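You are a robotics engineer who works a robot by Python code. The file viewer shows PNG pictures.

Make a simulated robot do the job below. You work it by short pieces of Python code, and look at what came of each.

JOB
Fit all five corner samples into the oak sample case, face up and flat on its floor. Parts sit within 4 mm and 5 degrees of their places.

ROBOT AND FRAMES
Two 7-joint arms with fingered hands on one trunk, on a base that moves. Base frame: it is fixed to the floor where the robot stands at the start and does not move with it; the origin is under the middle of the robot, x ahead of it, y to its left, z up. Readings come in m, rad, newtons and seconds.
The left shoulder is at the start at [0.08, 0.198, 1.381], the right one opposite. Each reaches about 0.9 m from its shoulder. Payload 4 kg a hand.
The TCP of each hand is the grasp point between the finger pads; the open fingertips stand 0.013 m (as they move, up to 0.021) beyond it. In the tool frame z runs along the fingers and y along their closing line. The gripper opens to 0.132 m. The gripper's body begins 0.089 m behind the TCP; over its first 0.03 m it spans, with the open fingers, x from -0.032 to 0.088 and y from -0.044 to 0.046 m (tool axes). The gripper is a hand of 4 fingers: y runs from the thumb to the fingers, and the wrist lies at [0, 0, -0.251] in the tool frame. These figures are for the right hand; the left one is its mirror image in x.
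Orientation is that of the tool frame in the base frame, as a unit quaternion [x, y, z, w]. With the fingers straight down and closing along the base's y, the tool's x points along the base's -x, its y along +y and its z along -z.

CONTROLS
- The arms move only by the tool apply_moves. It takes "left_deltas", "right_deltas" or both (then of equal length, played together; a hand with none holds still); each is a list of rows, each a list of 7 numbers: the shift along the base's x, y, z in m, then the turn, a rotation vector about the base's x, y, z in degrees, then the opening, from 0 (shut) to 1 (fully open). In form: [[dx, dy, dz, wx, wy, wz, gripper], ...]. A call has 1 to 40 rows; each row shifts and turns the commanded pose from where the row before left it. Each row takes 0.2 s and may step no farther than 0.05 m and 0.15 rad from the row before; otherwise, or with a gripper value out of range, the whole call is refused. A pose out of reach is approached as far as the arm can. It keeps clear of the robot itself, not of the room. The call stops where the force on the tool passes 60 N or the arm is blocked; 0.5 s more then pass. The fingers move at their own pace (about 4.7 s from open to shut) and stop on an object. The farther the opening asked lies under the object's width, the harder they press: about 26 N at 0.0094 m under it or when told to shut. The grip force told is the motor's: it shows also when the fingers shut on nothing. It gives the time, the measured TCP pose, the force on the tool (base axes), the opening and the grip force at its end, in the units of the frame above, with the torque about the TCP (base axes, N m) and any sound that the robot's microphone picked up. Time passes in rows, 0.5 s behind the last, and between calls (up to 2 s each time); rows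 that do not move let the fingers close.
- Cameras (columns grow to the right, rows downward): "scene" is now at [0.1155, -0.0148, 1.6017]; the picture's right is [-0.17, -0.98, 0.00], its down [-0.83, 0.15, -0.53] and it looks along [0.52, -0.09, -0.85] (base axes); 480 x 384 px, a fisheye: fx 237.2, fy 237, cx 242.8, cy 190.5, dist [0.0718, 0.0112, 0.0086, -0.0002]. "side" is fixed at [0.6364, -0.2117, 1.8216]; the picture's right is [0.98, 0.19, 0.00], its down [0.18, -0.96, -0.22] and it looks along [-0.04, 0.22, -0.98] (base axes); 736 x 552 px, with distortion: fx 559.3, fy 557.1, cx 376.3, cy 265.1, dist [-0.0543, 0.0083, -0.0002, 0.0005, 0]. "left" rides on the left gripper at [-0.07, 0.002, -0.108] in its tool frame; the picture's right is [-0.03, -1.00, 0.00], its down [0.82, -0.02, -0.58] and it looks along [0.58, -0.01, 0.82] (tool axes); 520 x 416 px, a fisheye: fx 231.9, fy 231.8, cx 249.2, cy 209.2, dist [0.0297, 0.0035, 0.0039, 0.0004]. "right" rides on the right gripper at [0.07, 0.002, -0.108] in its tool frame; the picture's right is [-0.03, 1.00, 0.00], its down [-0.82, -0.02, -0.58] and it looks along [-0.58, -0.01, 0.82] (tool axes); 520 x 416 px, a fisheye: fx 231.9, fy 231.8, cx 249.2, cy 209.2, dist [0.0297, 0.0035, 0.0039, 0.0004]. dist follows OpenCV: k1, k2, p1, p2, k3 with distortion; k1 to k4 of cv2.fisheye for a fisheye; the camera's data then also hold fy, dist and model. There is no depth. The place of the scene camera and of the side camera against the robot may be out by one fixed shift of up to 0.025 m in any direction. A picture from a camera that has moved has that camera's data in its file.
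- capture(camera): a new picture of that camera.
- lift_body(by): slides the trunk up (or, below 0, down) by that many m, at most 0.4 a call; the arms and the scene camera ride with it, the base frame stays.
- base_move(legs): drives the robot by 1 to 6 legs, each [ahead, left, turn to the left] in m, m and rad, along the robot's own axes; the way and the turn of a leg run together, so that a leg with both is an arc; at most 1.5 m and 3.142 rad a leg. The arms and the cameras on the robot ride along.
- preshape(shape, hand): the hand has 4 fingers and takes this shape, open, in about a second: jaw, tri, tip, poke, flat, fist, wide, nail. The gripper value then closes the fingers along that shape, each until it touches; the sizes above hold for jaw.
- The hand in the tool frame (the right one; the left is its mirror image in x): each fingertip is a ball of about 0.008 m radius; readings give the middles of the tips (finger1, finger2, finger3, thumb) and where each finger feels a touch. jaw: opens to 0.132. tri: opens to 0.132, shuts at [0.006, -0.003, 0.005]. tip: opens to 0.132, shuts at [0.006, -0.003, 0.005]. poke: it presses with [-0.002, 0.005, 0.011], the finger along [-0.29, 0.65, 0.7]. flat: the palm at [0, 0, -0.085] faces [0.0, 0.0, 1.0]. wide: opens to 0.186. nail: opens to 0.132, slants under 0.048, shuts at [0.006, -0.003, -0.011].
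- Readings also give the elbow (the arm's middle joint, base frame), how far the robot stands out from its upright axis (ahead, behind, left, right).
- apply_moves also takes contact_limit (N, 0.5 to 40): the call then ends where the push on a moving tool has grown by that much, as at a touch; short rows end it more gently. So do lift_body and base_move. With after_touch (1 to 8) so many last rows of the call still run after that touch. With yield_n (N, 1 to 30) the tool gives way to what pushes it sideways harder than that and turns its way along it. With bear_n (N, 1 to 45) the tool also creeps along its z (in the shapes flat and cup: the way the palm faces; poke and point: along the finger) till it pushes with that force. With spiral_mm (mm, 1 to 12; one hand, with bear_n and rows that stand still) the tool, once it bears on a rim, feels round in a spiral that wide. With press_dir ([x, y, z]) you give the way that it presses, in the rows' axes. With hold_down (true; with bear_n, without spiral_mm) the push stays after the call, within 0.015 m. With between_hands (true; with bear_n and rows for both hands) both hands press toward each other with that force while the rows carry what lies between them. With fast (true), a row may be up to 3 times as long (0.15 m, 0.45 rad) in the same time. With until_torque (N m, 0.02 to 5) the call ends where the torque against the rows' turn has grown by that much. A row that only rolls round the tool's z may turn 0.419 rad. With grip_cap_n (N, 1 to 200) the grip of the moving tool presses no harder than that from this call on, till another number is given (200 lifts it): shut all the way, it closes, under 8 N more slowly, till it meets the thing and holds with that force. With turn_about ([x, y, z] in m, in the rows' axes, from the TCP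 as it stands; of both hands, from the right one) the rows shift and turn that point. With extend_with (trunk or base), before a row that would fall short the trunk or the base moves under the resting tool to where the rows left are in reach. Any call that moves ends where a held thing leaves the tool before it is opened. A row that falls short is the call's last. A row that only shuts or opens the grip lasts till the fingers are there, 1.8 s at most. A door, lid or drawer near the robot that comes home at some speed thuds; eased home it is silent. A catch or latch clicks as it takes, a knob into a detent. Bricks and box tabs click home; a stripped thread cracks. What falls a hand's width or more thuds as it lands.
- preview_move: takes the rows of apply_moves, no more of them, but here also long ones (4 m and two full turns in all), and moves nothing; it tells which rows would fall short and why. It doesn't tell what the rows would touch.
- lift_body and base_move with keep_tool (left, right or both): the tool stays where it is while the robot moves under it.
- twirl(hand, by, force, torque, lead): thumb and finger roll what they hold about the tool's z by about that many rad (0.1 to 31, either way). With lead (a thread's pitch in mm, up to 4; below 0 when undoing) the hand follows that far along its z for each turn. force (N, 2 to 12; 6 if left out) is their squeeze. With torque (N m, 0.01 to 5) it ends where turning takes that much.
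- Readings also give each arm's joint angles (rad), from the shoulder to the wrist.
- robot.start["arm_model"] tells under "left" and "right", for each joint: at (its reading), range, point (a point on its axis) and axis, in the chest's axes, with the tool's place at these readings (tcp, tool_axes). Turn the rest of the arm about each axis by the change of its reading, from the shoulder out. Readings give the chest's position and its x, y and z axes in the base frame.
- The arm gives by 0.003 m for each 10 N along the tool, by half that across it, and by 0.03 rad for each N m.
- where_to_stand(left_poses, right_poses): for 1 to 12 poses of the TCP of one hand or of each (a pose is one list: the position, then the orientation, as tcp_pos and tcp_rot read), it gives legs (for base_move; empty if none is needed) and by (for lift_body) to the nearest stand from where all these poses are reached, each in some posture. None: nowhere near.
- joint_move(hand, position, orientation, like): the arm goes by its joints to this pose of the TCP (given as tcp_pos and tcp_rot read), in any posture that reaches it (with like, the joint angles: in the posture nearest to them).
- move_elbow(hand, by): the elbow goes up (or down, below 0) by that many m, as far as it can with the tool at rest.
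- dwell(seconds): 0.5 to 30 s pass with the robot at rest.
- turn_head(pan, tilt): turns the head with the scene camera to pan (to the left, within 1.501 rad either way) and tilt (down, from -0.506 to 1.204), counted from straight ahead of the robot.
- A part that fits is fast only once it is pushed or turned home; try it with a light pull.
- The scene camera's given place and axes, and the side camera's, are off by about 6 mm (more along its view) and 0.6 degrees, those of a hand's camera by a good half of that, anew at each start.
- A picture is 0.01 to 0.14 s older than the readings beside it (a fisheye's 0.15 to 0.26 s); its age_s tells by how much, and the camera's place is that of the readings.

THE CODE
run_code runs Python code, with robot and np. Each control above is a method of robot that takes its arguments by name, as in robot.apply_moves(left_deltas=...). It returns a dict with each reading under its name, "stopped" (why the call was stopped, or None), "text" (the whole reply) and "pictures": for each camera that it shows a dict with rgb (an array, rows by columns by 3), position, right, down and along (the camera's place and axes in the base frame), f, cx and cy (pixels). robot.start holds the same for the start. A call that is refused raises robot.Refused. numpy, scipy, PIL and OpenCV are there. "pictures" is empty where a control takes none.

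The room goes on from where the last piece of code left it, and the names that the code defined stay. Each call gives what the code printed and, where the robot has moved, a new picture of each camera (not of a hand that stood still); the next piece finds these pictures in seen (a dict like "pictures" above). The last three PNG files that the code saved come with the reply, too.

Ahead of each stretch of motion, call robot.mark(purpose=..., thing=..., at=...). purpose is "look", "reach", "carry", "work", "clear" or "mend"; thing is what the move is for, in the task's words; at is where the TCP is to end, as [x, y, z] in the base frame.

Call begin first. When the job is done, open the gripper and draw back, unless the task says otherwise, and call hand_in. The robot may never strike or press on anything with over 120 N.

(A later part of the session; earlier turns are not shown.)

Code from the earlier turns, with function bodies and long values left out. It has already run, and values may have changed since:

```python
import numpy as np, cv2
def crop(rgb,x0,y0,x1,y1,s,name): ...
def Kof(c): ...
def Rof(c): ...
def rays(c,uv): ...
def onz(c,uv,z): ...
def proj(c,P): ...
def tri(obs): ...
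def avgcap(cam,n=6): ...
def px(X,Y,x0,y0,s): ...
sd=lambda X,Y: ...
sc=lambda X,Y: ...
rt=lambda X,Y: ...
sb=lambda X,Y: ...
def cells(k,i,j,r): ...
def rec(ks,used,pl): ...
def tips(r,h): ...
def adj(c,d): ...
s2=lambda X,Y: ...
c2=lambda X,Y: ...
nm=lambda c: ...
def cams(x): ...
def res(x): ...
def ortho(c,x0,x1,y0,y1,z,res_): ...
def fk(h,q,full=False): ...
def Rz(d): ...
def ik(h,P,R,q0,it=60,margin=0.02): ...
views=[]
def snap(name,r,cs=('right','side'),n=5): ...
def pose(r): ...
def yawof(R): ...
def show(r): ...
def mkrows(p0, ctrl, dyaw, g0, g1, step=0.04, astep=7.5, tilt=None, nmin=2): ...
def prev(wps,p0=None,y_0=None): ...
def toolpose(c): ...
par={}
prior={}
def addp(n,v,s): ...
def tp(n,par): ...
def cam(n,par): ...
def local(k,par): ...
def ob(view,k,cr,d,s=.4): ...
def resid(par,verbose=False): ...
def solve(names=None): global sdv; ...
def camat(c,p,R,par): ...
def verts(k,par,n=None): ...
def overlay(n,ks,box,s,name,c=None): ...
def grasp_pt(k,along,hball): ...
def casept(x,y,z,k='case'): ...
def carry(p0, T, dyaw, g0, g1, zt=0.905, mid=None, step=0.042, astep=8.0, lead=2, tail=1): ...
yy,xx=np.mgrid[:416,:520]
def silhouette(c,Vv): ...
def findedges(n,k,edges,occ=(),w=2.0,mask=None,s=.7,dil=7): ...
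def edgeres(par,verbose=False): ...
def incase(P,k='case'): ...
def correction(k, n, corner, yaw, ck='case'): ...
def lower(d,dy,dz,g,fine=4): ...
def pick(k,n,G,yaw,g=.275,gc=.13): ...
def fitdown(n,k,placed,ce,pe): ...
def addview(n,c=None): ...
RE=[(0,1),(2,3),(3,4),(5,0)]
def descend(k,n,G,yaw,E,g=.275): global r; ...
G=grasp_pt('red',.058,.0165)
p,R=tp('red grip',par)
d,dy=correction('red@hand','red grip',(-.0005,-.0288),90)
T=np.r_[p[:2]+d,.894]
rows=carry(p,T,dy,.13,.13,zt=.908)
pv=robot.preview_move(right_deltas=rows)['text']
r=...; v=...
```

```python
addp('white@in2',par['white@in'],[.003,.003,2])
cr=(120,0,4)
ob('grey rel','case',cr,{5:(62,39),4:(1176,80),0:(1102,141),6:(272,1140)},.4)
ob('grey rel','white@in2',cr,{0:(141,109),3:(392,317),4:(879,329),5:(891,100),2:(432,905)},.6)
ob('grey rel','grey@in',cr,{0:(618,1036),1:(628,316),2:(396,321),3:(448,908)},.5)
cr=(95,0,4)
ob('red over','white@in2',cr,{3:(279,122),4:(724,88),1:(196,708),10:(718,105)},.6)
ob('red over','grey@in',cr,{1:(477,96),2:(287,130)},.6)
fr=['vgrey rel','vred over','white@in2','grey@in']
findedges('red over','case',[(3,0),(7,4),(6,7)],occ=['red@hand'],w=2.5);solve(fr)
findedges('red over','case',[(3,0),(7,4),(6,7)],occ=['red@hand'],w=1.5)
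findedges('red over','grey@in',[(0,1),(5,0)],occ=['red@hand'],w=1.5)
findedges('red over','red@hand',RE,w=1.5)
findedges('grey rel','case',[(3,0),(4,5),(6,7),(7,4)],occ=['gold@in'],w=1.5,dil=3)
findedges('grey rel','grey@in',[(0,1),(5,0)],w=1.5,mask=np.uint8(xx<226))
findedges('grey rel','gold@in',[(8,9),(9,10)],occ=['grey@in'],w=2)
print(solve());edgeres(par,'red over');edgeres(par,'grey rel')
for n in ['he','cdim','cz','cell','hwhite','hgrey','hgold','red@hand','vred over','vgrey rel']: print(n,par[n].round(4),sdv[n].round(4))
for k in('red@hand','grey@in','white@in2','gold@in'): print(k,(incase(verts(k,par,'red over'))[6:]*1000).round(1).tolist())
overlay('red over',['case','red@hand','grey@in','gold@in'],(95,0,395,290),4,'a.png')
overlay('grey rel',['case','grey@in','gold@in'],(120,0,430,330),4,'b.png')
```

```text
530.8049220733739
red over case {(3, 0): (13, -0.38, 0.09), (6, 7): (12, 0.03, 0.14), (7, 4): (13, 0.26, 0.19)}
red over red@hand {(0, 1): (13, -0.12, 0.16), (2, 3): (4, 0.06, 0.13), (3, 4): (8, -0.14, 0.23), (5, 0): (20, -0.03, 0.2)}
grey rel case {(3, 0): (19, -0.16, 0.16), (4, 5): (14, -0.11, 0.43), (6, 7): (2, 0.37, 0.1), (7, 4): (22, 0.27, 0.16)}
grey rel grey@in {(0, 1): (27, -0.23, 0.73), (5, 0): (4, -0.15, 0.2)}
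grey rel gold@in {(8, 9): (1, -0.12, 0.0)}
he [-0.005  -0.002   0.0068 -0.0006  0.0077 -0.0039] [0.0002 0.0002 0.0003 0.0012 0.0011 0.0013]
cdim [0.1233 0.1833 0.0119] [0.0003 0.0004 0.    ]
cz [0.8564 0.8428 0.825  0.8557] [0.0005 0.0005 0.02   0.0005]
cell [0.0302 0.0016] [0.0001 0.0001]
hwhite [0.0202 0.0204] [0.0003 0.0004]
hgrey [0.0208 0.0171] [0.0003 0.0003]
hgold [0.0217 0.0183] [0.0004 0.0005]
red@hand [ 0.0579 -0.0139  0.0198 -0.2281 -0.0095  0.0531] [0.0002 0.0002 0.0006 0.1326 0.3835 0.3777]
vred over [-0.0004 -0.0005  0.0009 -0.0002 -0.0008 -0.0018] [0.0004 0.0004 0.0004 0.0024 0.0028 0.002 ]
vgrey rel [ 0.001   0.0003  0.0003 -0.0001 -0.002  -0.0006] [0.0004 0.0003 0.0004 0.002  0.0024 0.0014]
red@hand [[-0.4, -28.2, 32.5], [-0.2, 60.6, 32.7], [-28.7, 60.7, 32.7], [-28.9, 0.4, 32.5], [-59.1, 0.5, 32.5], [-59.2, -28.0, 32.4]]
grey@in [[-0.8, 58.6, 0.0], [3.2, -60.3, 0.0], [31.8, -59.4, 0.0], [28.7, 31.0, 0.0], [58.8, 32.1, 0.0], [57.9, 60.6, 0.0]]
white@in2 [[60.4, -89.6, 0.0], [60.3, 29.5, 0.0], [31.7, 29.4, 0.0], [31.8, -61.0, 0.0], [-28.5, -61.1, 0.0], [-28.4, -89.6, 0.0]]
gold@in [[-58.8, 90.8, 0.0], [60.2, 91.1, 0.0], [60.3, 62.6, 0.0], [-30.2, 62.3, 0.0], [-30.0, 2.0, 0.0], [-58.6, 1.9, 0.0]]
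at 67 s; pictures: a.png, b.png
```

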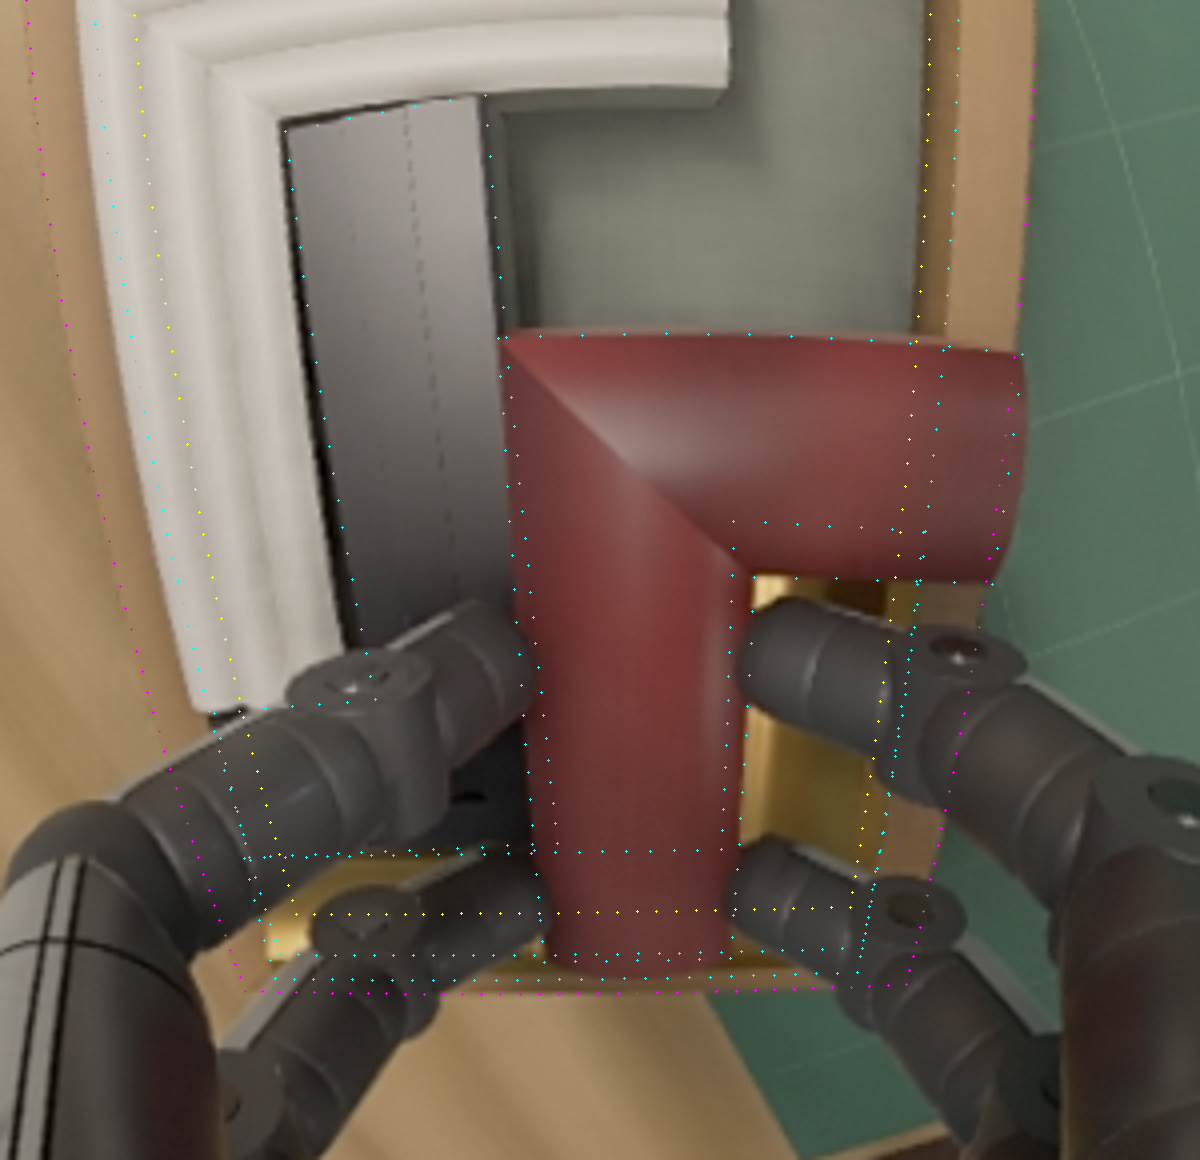

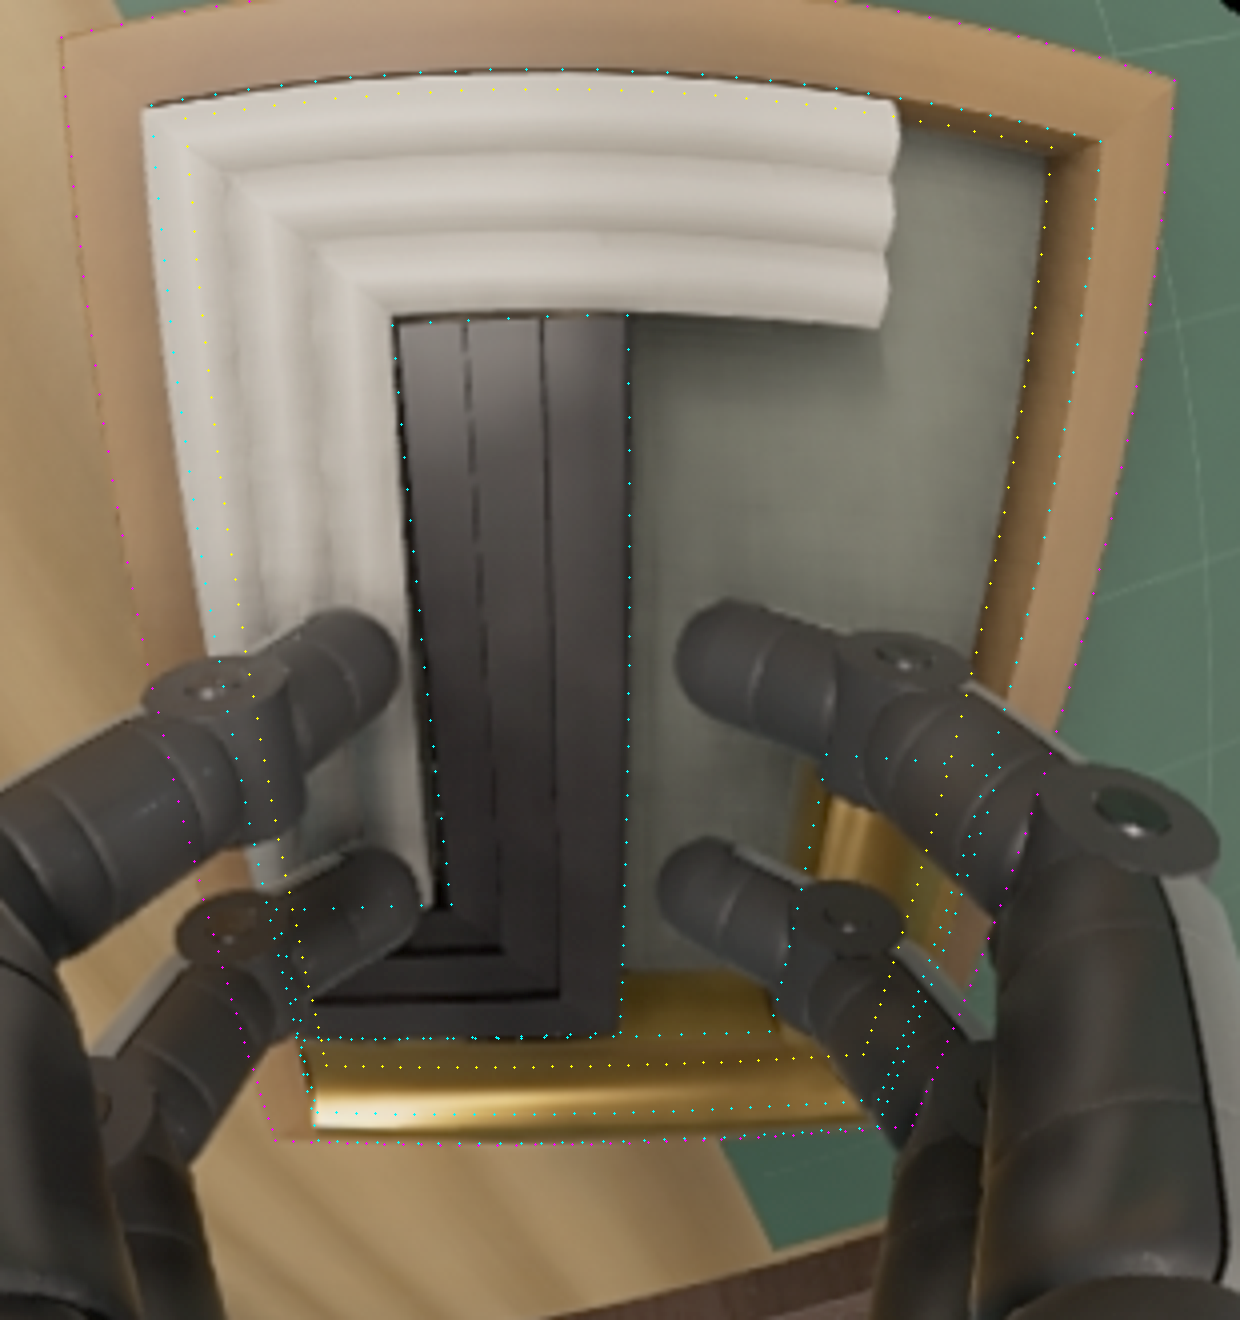

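```python
d,dy=correction('red@hand','red over',(.0001,-.046),90.6);p,R=tp('red over',par);dz=float(par['cz'][1]+.022+.0198+.002-p[2]);print(d,dy,dz)
rows=mkrows(p,[p+[d[0],d[1],dz]],dy,.13,.13,step=.008,nmin=4)
r=robot.apply_moves(right_deltas=rows,contact_limit=3);show(r)
def fitv(n,k,E,ws=(3.5,1.5)):
    v=snap(n,r);addview(n,v['right'])
    for w_ in ws:
        for q,e in E.items(): findedges(n,q,e,occ=[k],w=w_)
        solve(['v'+n])
    edgeres(par,n);print(tp(n,par)[0],(incase(verts(k,par,n))[6:]*1000).round(1).tolist())
ER={'case':[(7,4),(6,7),(3,0)],'grey@in':[(0,1),(5,0)],'white@in2':[(0,1),(2,3),(3,4)]}
for q in('white@in2',): findedges('red over',q,ER[q],occ=['red@hand'],w=2)
solve(['white@in2'])
fitv('red near','red@hand',ER)
overlay('red near',['case','red@hand','grey@in','gold@in'],(95,0,395,310),4,'a.png')
```

```text
[-0.00325837 -0.01766483] 0.7833187893474474 -0.008572368636175054
stop None | t 68.5 p [0.699  0.2331 0.8883] yaw 81.40 tilt [-0.17 -0.15] F [0.8, -0.1, -0.7] M [-0.03, -0.03, 0.02] w 0.0243 gf 14.1
   q [0.337, 0.339, 0.716, 0.86, 2.176, 2.478, -0.063] chest [0.112, -0.1028, 1.2815] elbow [0.4829, 0.022, 1.0695] tips [[0.0183, 0.0196, 0.0053], [-0.0181, 0.0193, 0.0056], [-0.0182, -0.0189, 0.0052], [0.0177, -0.0183, 0.0049]] {'right_touch': [[0.018, 0.0157, 0.0056], [-0.0184, 0.013, 0.0054], [-0.0178, -0.0139, 0.0056], [0.0179, -0.0139, 0.0052]]}
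red near case {(3, 0): (10, -0.22, 0.08), (6, 7): (17, 0.12, 0.3), (7, 4): (17, 0.3, 0.46)}
red near white@in2 {(0, 1): (27, -0.21, 0.12), (2, 3): (15, -0.41, 0.1), (3, 4): (19, -0.05, 0.23)}
[0.70080331 0.23251775 0.88772324] [[0.7, -45.2, 24.7], [-0.1, 43.7, 25.2], [-28.7, 43.4, 25.4], [-28.1, -16.9, 25.1], [-58.3, -17.2, 25.3], [-58.0, -45.8, 25.2]]
at 68 s; pictures: scene, right, side, a.png
```

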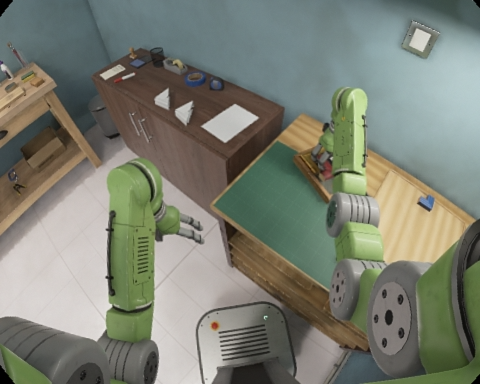

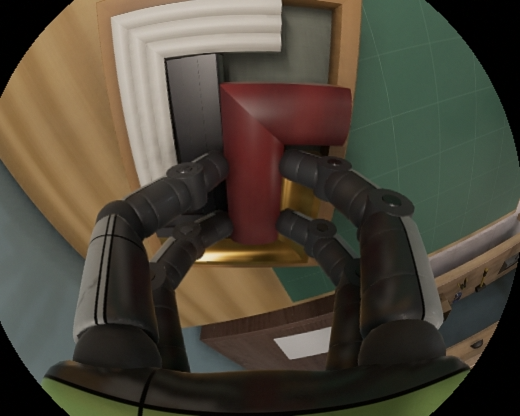

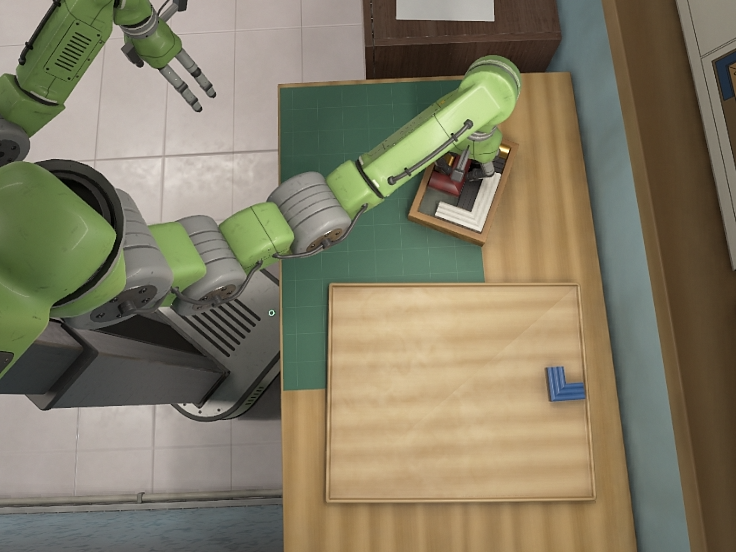

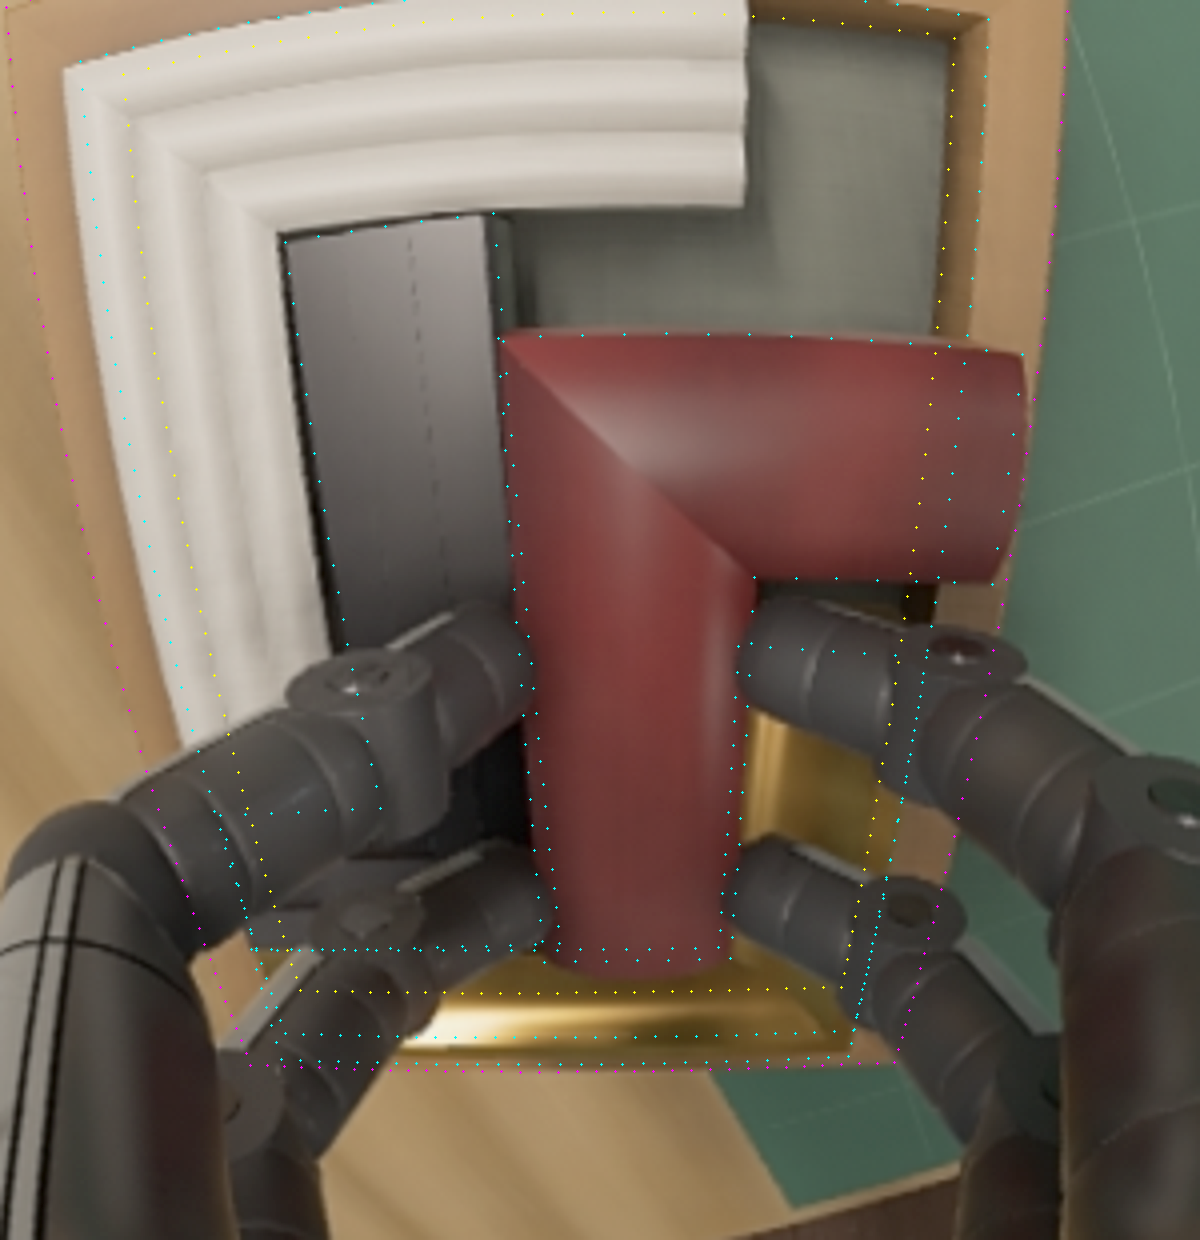

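```python
d=Rz(par['case'][2])@[-.0007,0,0]
rows=[[float(d[0]),float(d[1]),-.0012,0,0,0,.13]]+[[0,0,-.00105,0,0,0,.13]]*7
r=robot.apply_moves(right_deltas=rows,contact_limit=2.5);show(r)
fitv('red down','red@hand',ER)
if r['stopped'] is None:
    d,dy=correction('red@hand','red down',(-.0002,-.0288),90.5);print(d,dy)
    rows=[[float(d[0])*a,float(d[1])*a,0,0,0,0,.13] for a in(.12,.18,.18,.16,.14,.1,.07,.05)]
    r=robot.apply_moves(right_deltas=rows,contact_limit=3.5);show(r)
    fitv('red home','red@hand',ER)
overlay(views[-1]['name'],['case','red@hand','grey@in','gold@in'],(85,0,405,310),4,'a.png')
```

```text
stop stopped in row 8 (right hand): the force on the tool changed by as much as was asked; the commanded pose now lies on the row's line, as far along as the tool got | t 70.9 p [0.7002 0.2321 0.8786] yaw 81.56 tilt [-0.34 -0.14] F [0.4, 0.3, 0.3] M [0.02, -0.02, -0.02] w 0.0244 gf 13.7
   q [0.337, 0.337, 0.688, 0.874, 2.197, 2.449, -0.04] chest [0.1119, -0.1027, 1.2815] elbow [0.477, 0.0207, 1.0659] tips [[0.0183, 0.0196, 0.0053], [-0.0175, 0.0184, 0.0052], [-0.0181, -0.0204, 0.0046], [0.0177, -0.0183, 0.0049]] {'right_touch': [[0.0179, 0.0152, 0.0047], [-0.018, 0.0142, 0.005], [-0.0197, -0.015, 0.0051], [0.0184, -0.0138, 0.005]]}
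red down case {(3, 0): (15, -0.72, 0.29), (6, 7): (16, 0.14, 0.23), (7, 4): (24, 0.19, 0.3)}
red down grey@in {(0, 1): (10, 0.84, 0.18)}
red down white@in2 {(0, 1): (27, 0.11, 0.15), (3, 4): (19, 0.0, 0.13)}
[0.69825315 0.23124546 0.87799812] [[-0.8, -46.9, 15.5], [-2.2, 42.0, 15.6], [-30.8, 41.5, 15.3], [-29.8, -18.8, 15.2], [-60.0, -19.3, 14.8], [-59.5, -47.8, 14.8]]
at 71 s; pictures: scene, right, side, a.png
```

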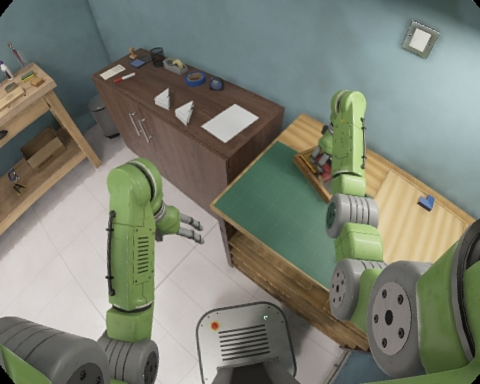

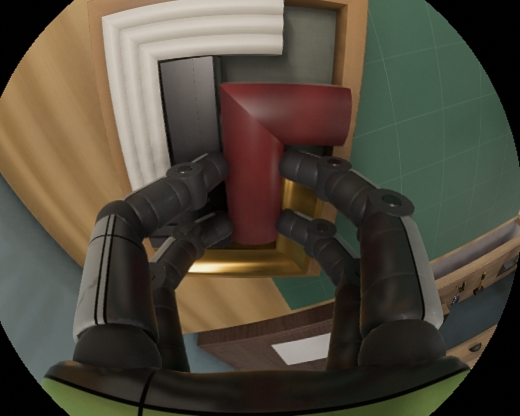

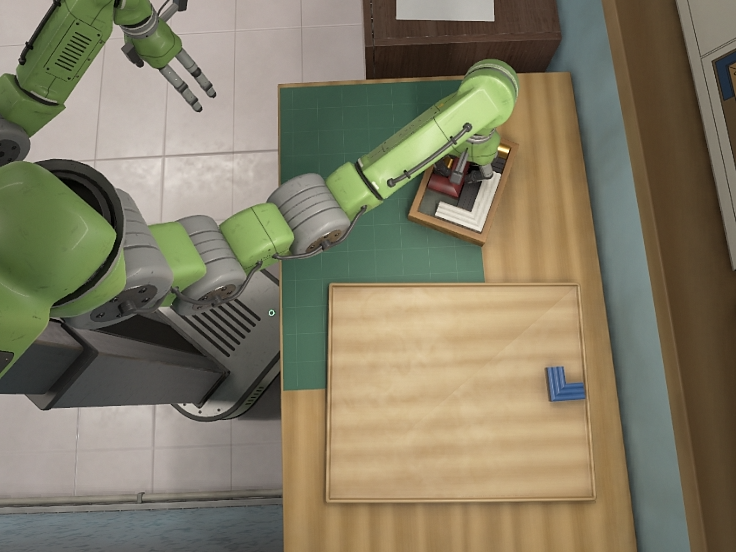

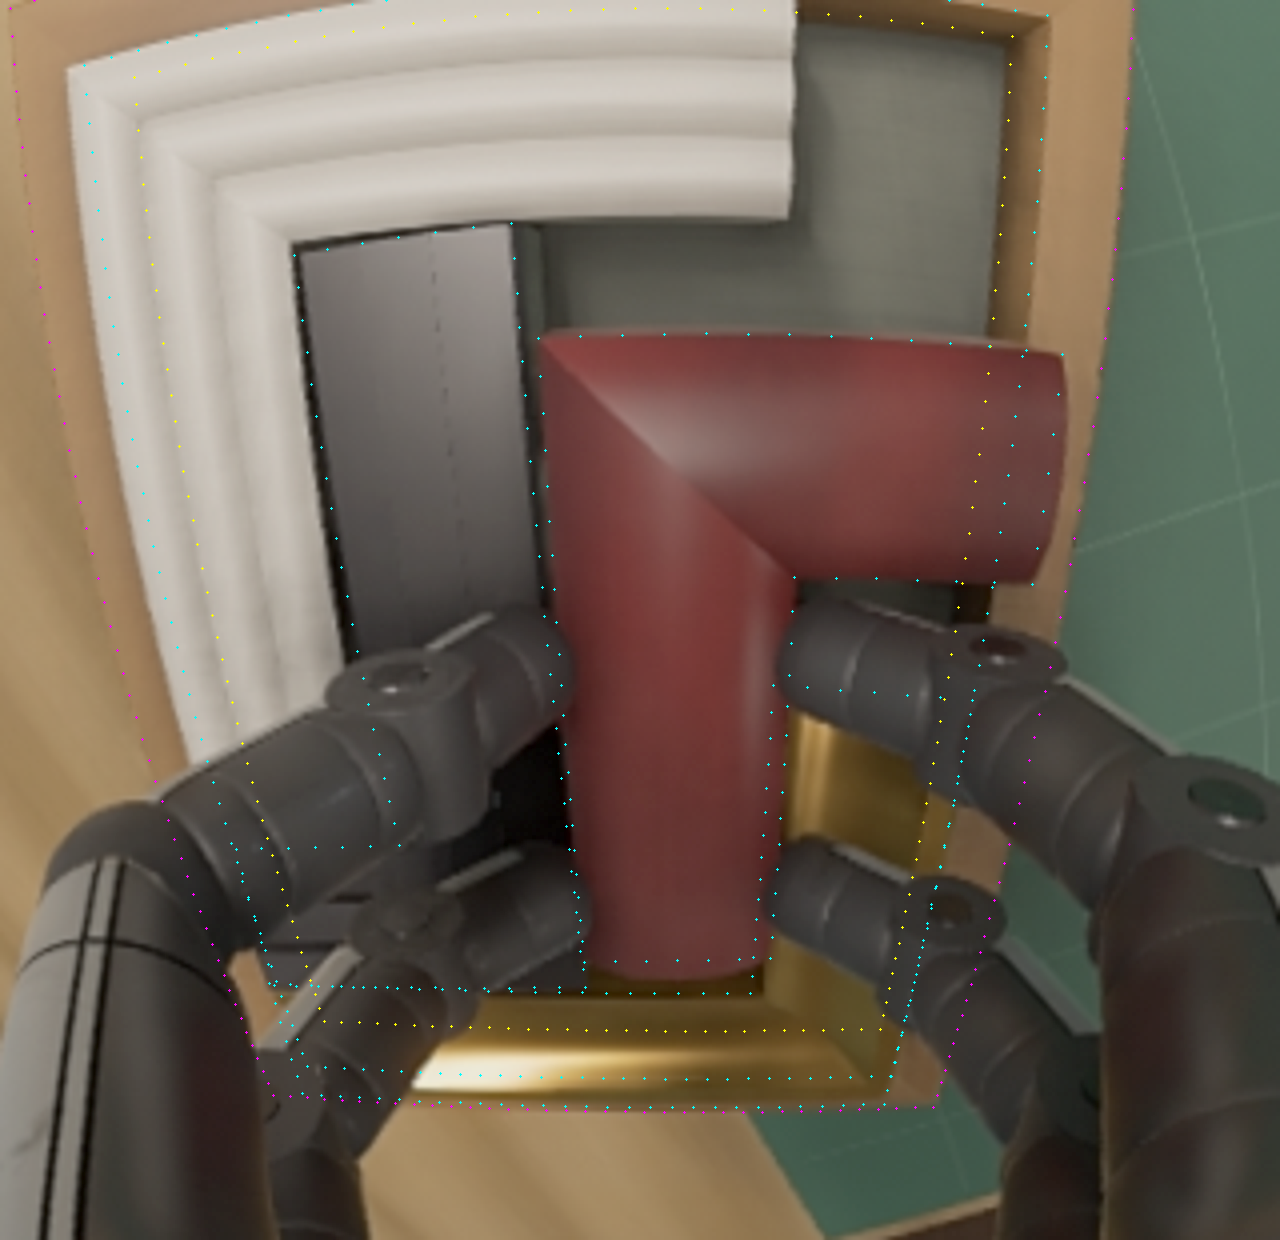

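```python
d,dy=correction('red@hand','red down',(-.0006,-.0286),90.4);print(d,dy)
A=(.04,.14,.2,.2,.16,.12,.08,.06)
rows=[[float(d[0])*a,float(d[1])*a,.001*(i==0),0,0,float(dy)*a,.13] for i,a in enumerate(A)]
r=robot.apply_moves(right_deltas=rows,contact_limit=3.5);show(r)
fitv('red home','red@hand',ER,ws=(5,3,1.5))
overlay('red home',['case','red@hand','grey@in','gold@in'],(85,0,405,310),4,'a.png')
```

```text
[0.00380761 0.01804012] -0.506641266817212
stop None | t 73.0 p [0.7036 0.2513 0.8786] yaw 80.92 tilt [-0.07  0.09] F [-0.2, 0.0, -1.0] M [0.01, 0.0, -0.02] w 0.0244 gf 13.8
   q [0.318, 0.421, 0.616, 0.843, 2.238, 2.398, 0.026] chest [0.1121, -0.1026, 1.2815] elbow [0.4883, 0.0383, 1.0754] tips [[0.0183, 0.0196, 0.0053], [-0.0175, 0.0184, 0.0052], [-0.0181, -0.0204, 0.0046], [0.0177, -0.0183, 0.0049]] {'right_touch': [[0.0177, 0.0149, 0.0053], [-0.0182, 0.0143, 0.0052], [-0.0182, -0.0142, 0.0044], [0.0191, -0.0139, 0.0054]]}
red home case {(3, 0): (11, -0.26, 0.1), (6, 7): (16, 0.02, 0.34), (7, 4): (23, 0.2, 0.19)}
red home white@in2 {(0, 1): (31, -0.25, 0.06), (2, 3): (22, -0.36, 0.07), (3, 4): (20, 0.03, 0.2)}
[0.704393   0.24995074 0.87907889] [[1.2, -27.5, 16.1], [0.5, 61.4, 16.5], [-28.0, 61.2, 16.8], [-27.6, 0.9, 16.5], [-57.7, 0.6, 16.8], [-57.5, -27.9, 16.7]]
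at 73 s; pictures: scene, right, side, a.png
```

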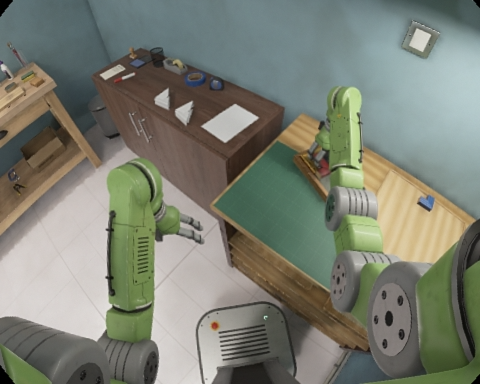

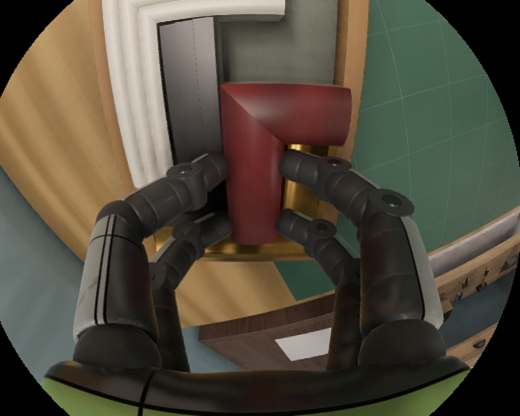

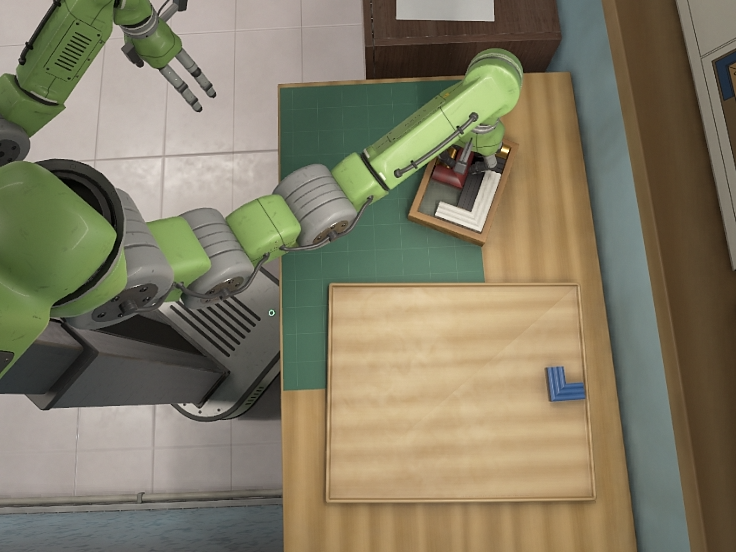

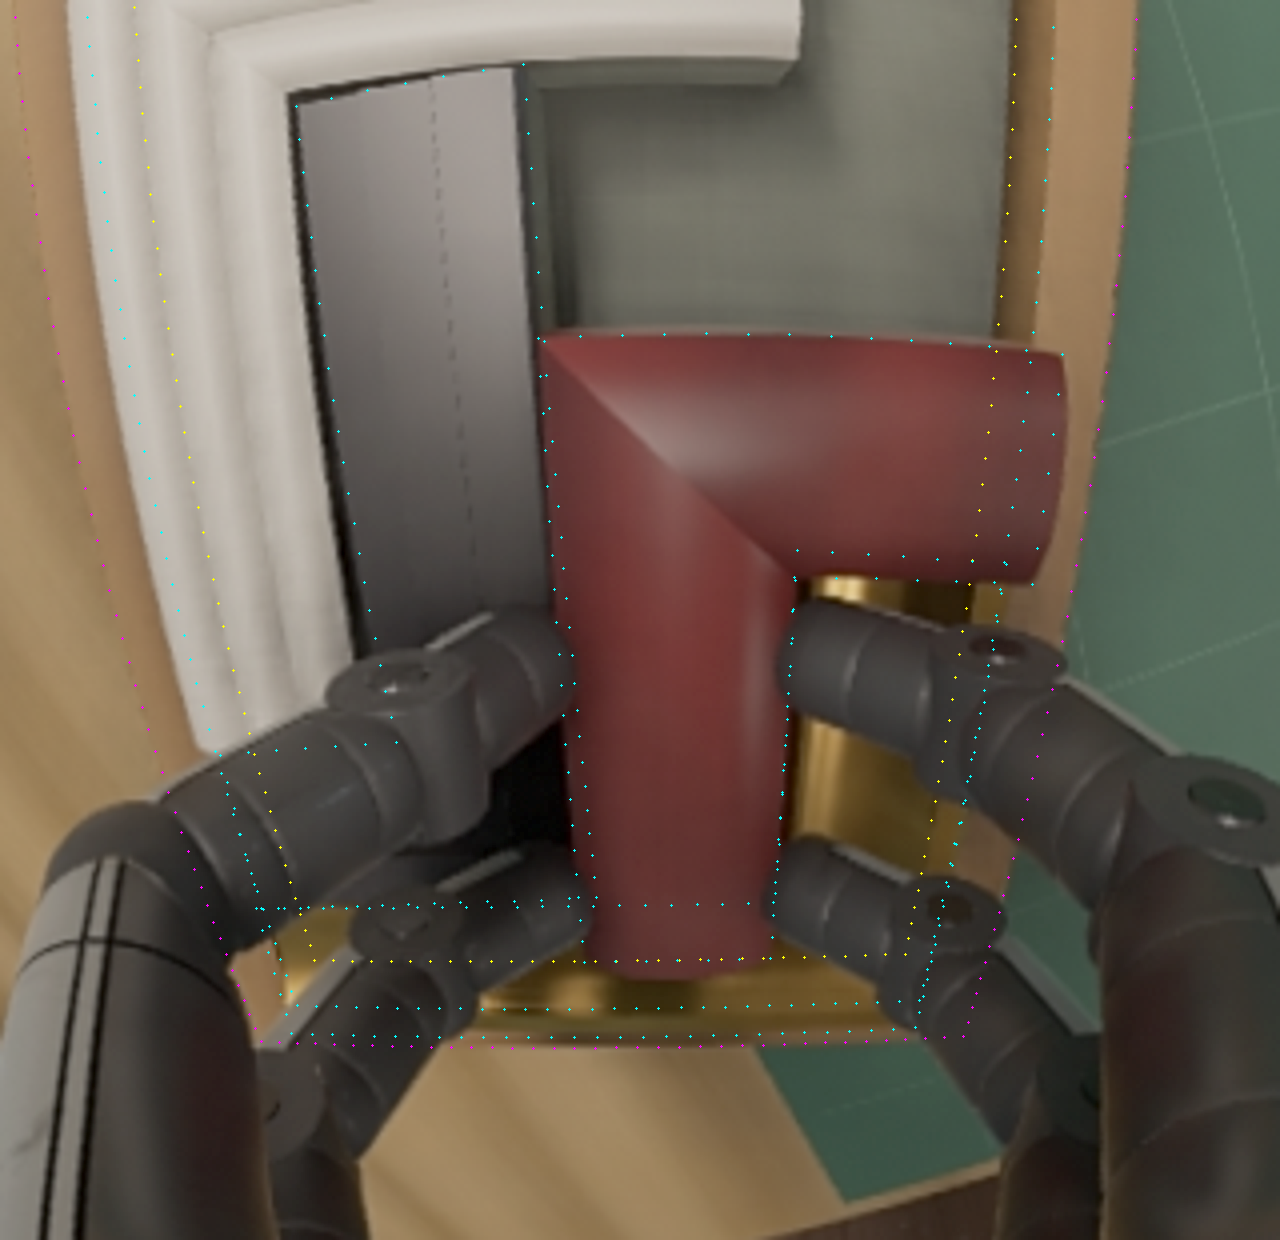

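```python
p,R=pose(r)
robot.mark(purpose="clear",thing="red corner sample",at=p.tolist())
r=robot.apply_moves(right_deltas=[[0,0,0,0,0,0,.28]]);show(r)
v=snap('red rel',r);addview('red rel',v['right'])
addp('red@in',[*casept(.001,-.0278,0)[:2],par['case'][2]+90.4],[.003,.003,2])
for w_ in(4,1.5):
    for q in('case','white@in2'): findedges('red rel',q,ER[q],occ=['red@in'],w=w_)
    solve(['vred rel'])
overlay('red rel',['case','red@in'],(85,0,405,310),4,'a.png')
```

```text
stop None | t 74.2 p [0.7033 0.2515 0.8787] yaw 80.92 tilt [-0.07  0.09] F [-0.8, 0.0, 0.5] M [0.01, 0.0, 0.01] w 0.0361 gf 0.1
   q [0.316, 0.421, 0.614, 0.843, 2.238, 2.396, 0.026] chest [0.112, -0.1026, 1.2815] elbow [0.4883, 0.0383, 1.0754] tips [[0.018, 0.0276, 0.006], [-0.0183, 0.0271, 0.0064], [-0.018, -0.0252, 0.0051], [0.0171, -0.026, 0.005]] {}
at 74 s; pictures: scene, right, side, a.png
```

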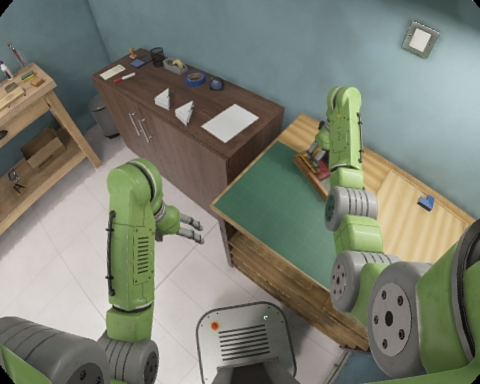

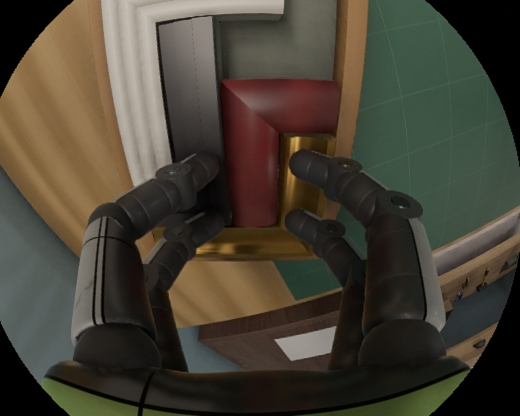

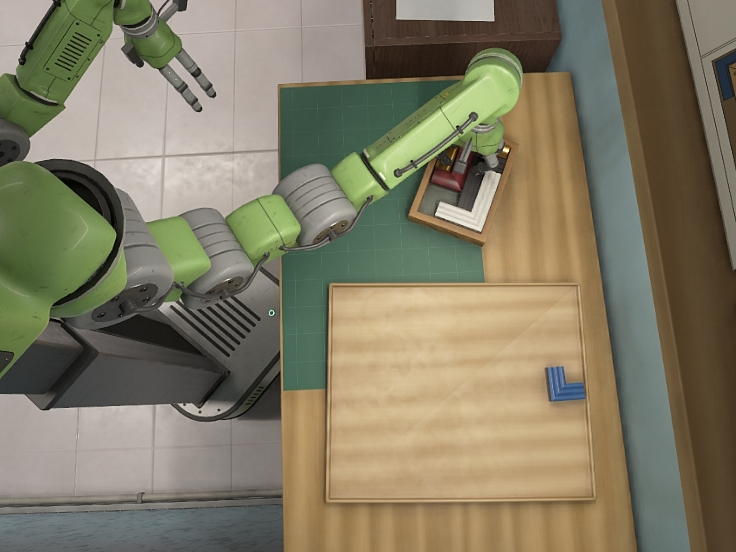

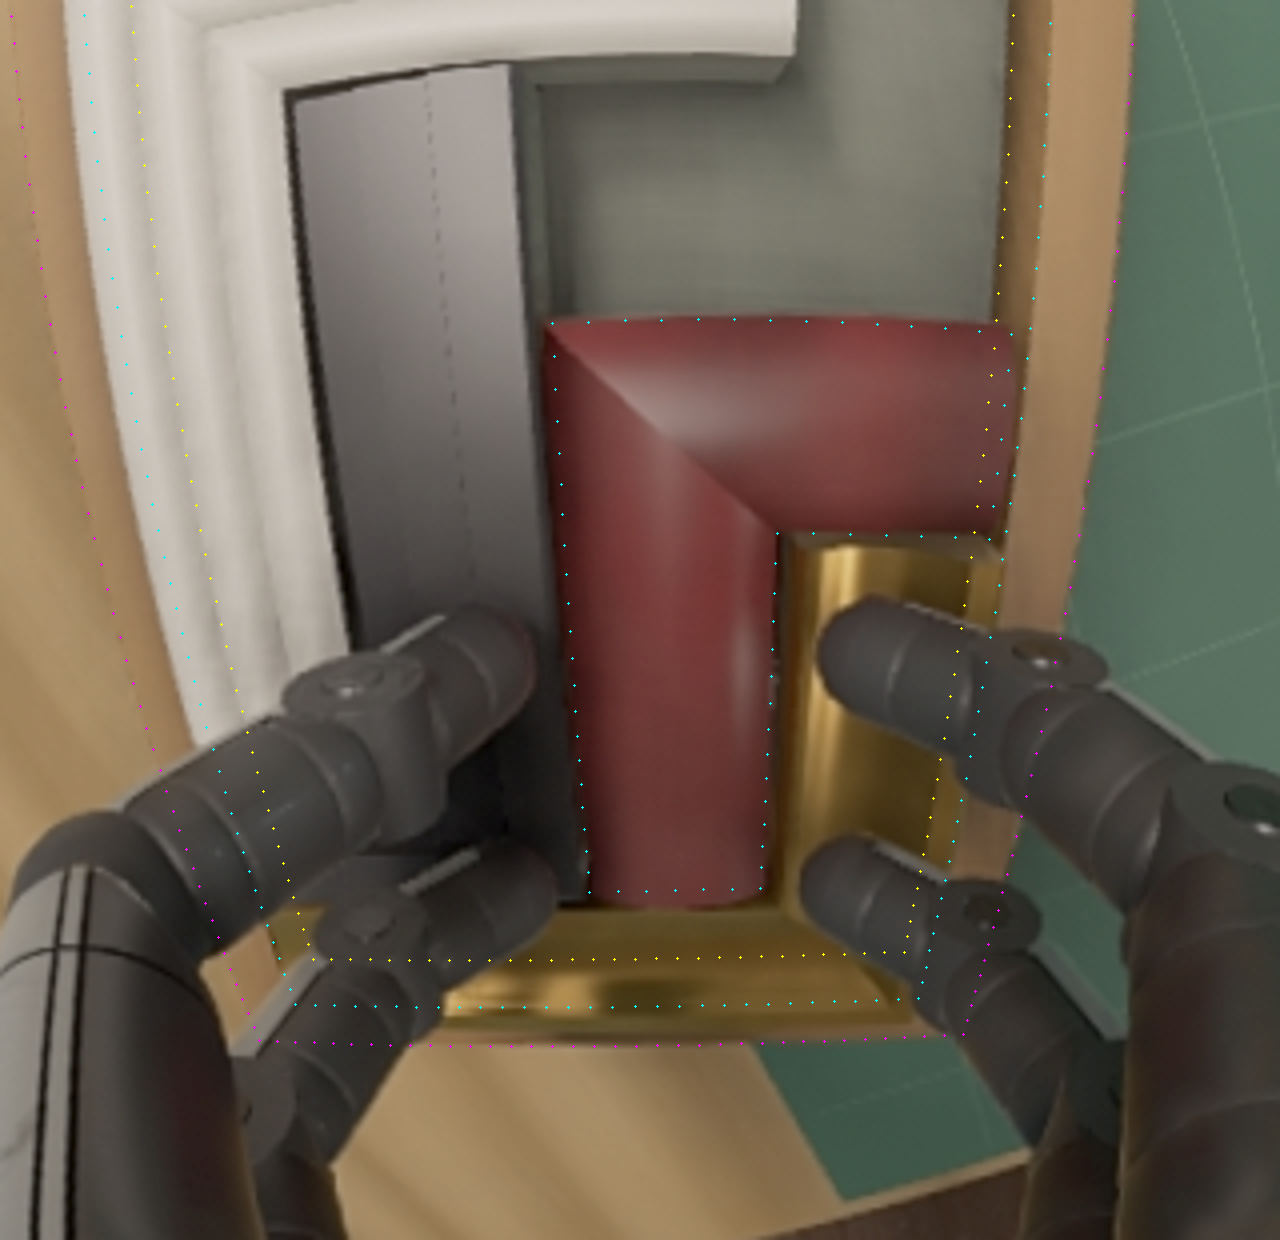

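```python
def bluept(h): return Rz(par['blue'][2])@[.003,.02925,0]+[*par['blue'][:2],par['ztray'][0]+h+.005]
p,R=tp('red rel',par);G=bluept(.017);T=G+[0,0,.033]
rows=carry(p,T,par['blue'][2]+180-yawof(R),.54,.54,zt=.905)
for i in range(2): rows[i][6]=.28
pv=robot.preview_move(right_deltas=rows)['text'];print(len(rows),pv,T)
if pv.startswith('every'):
    robot.mark(purpose="reach",thing="blue corner sample",at=G.tolist())
    r=robot.apply_moves(right_deltas=rows);show(r)
    v=snap('blue hover',r);addview('blue hover',v['right'])
    overlay('blue hover',['blue'],(160,40,350,230),6,'a.png')
    crop(v['side']['rgb'],395,105,535,255,7,'b.png')
```

```text
20 every row is in reach
right fingertips at the last pose, as now bent (base frame): [[0.948, -0.147, 0.874], [0.913, -0.156, 0.874], [0.9, -0.105, 0.875], [0.934, -0.096, 0.875]] [ 0.92460201 -0.12592205  0.88068104]
stop None | t 78.5 p [ 0.9243 -0.1269  0.8828] yaw -164.71 tilt [-0.23 -0.03] F [0.5, 0.9, -0.2] M [-0.01, 0.02, -0.03] w 0.0711 gf 0.0
   q [1.096, 0.82, 0.524, 0.264, 2.498, 1.965, -2.485] chest [0.1121, -0.1043, 1.2784] elbow [0.6161, -0.1244, 1.1602] tips [[0.0184, 0.0443, 0.0057], [-0.0182, 0.0443, 0.0057], [-0.0182, -0.0431, 0.0049], [0.0179, -0.0427, 0.0055]] {}
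at 79 s; pictures: scene, right, side, a.png, b.png
```

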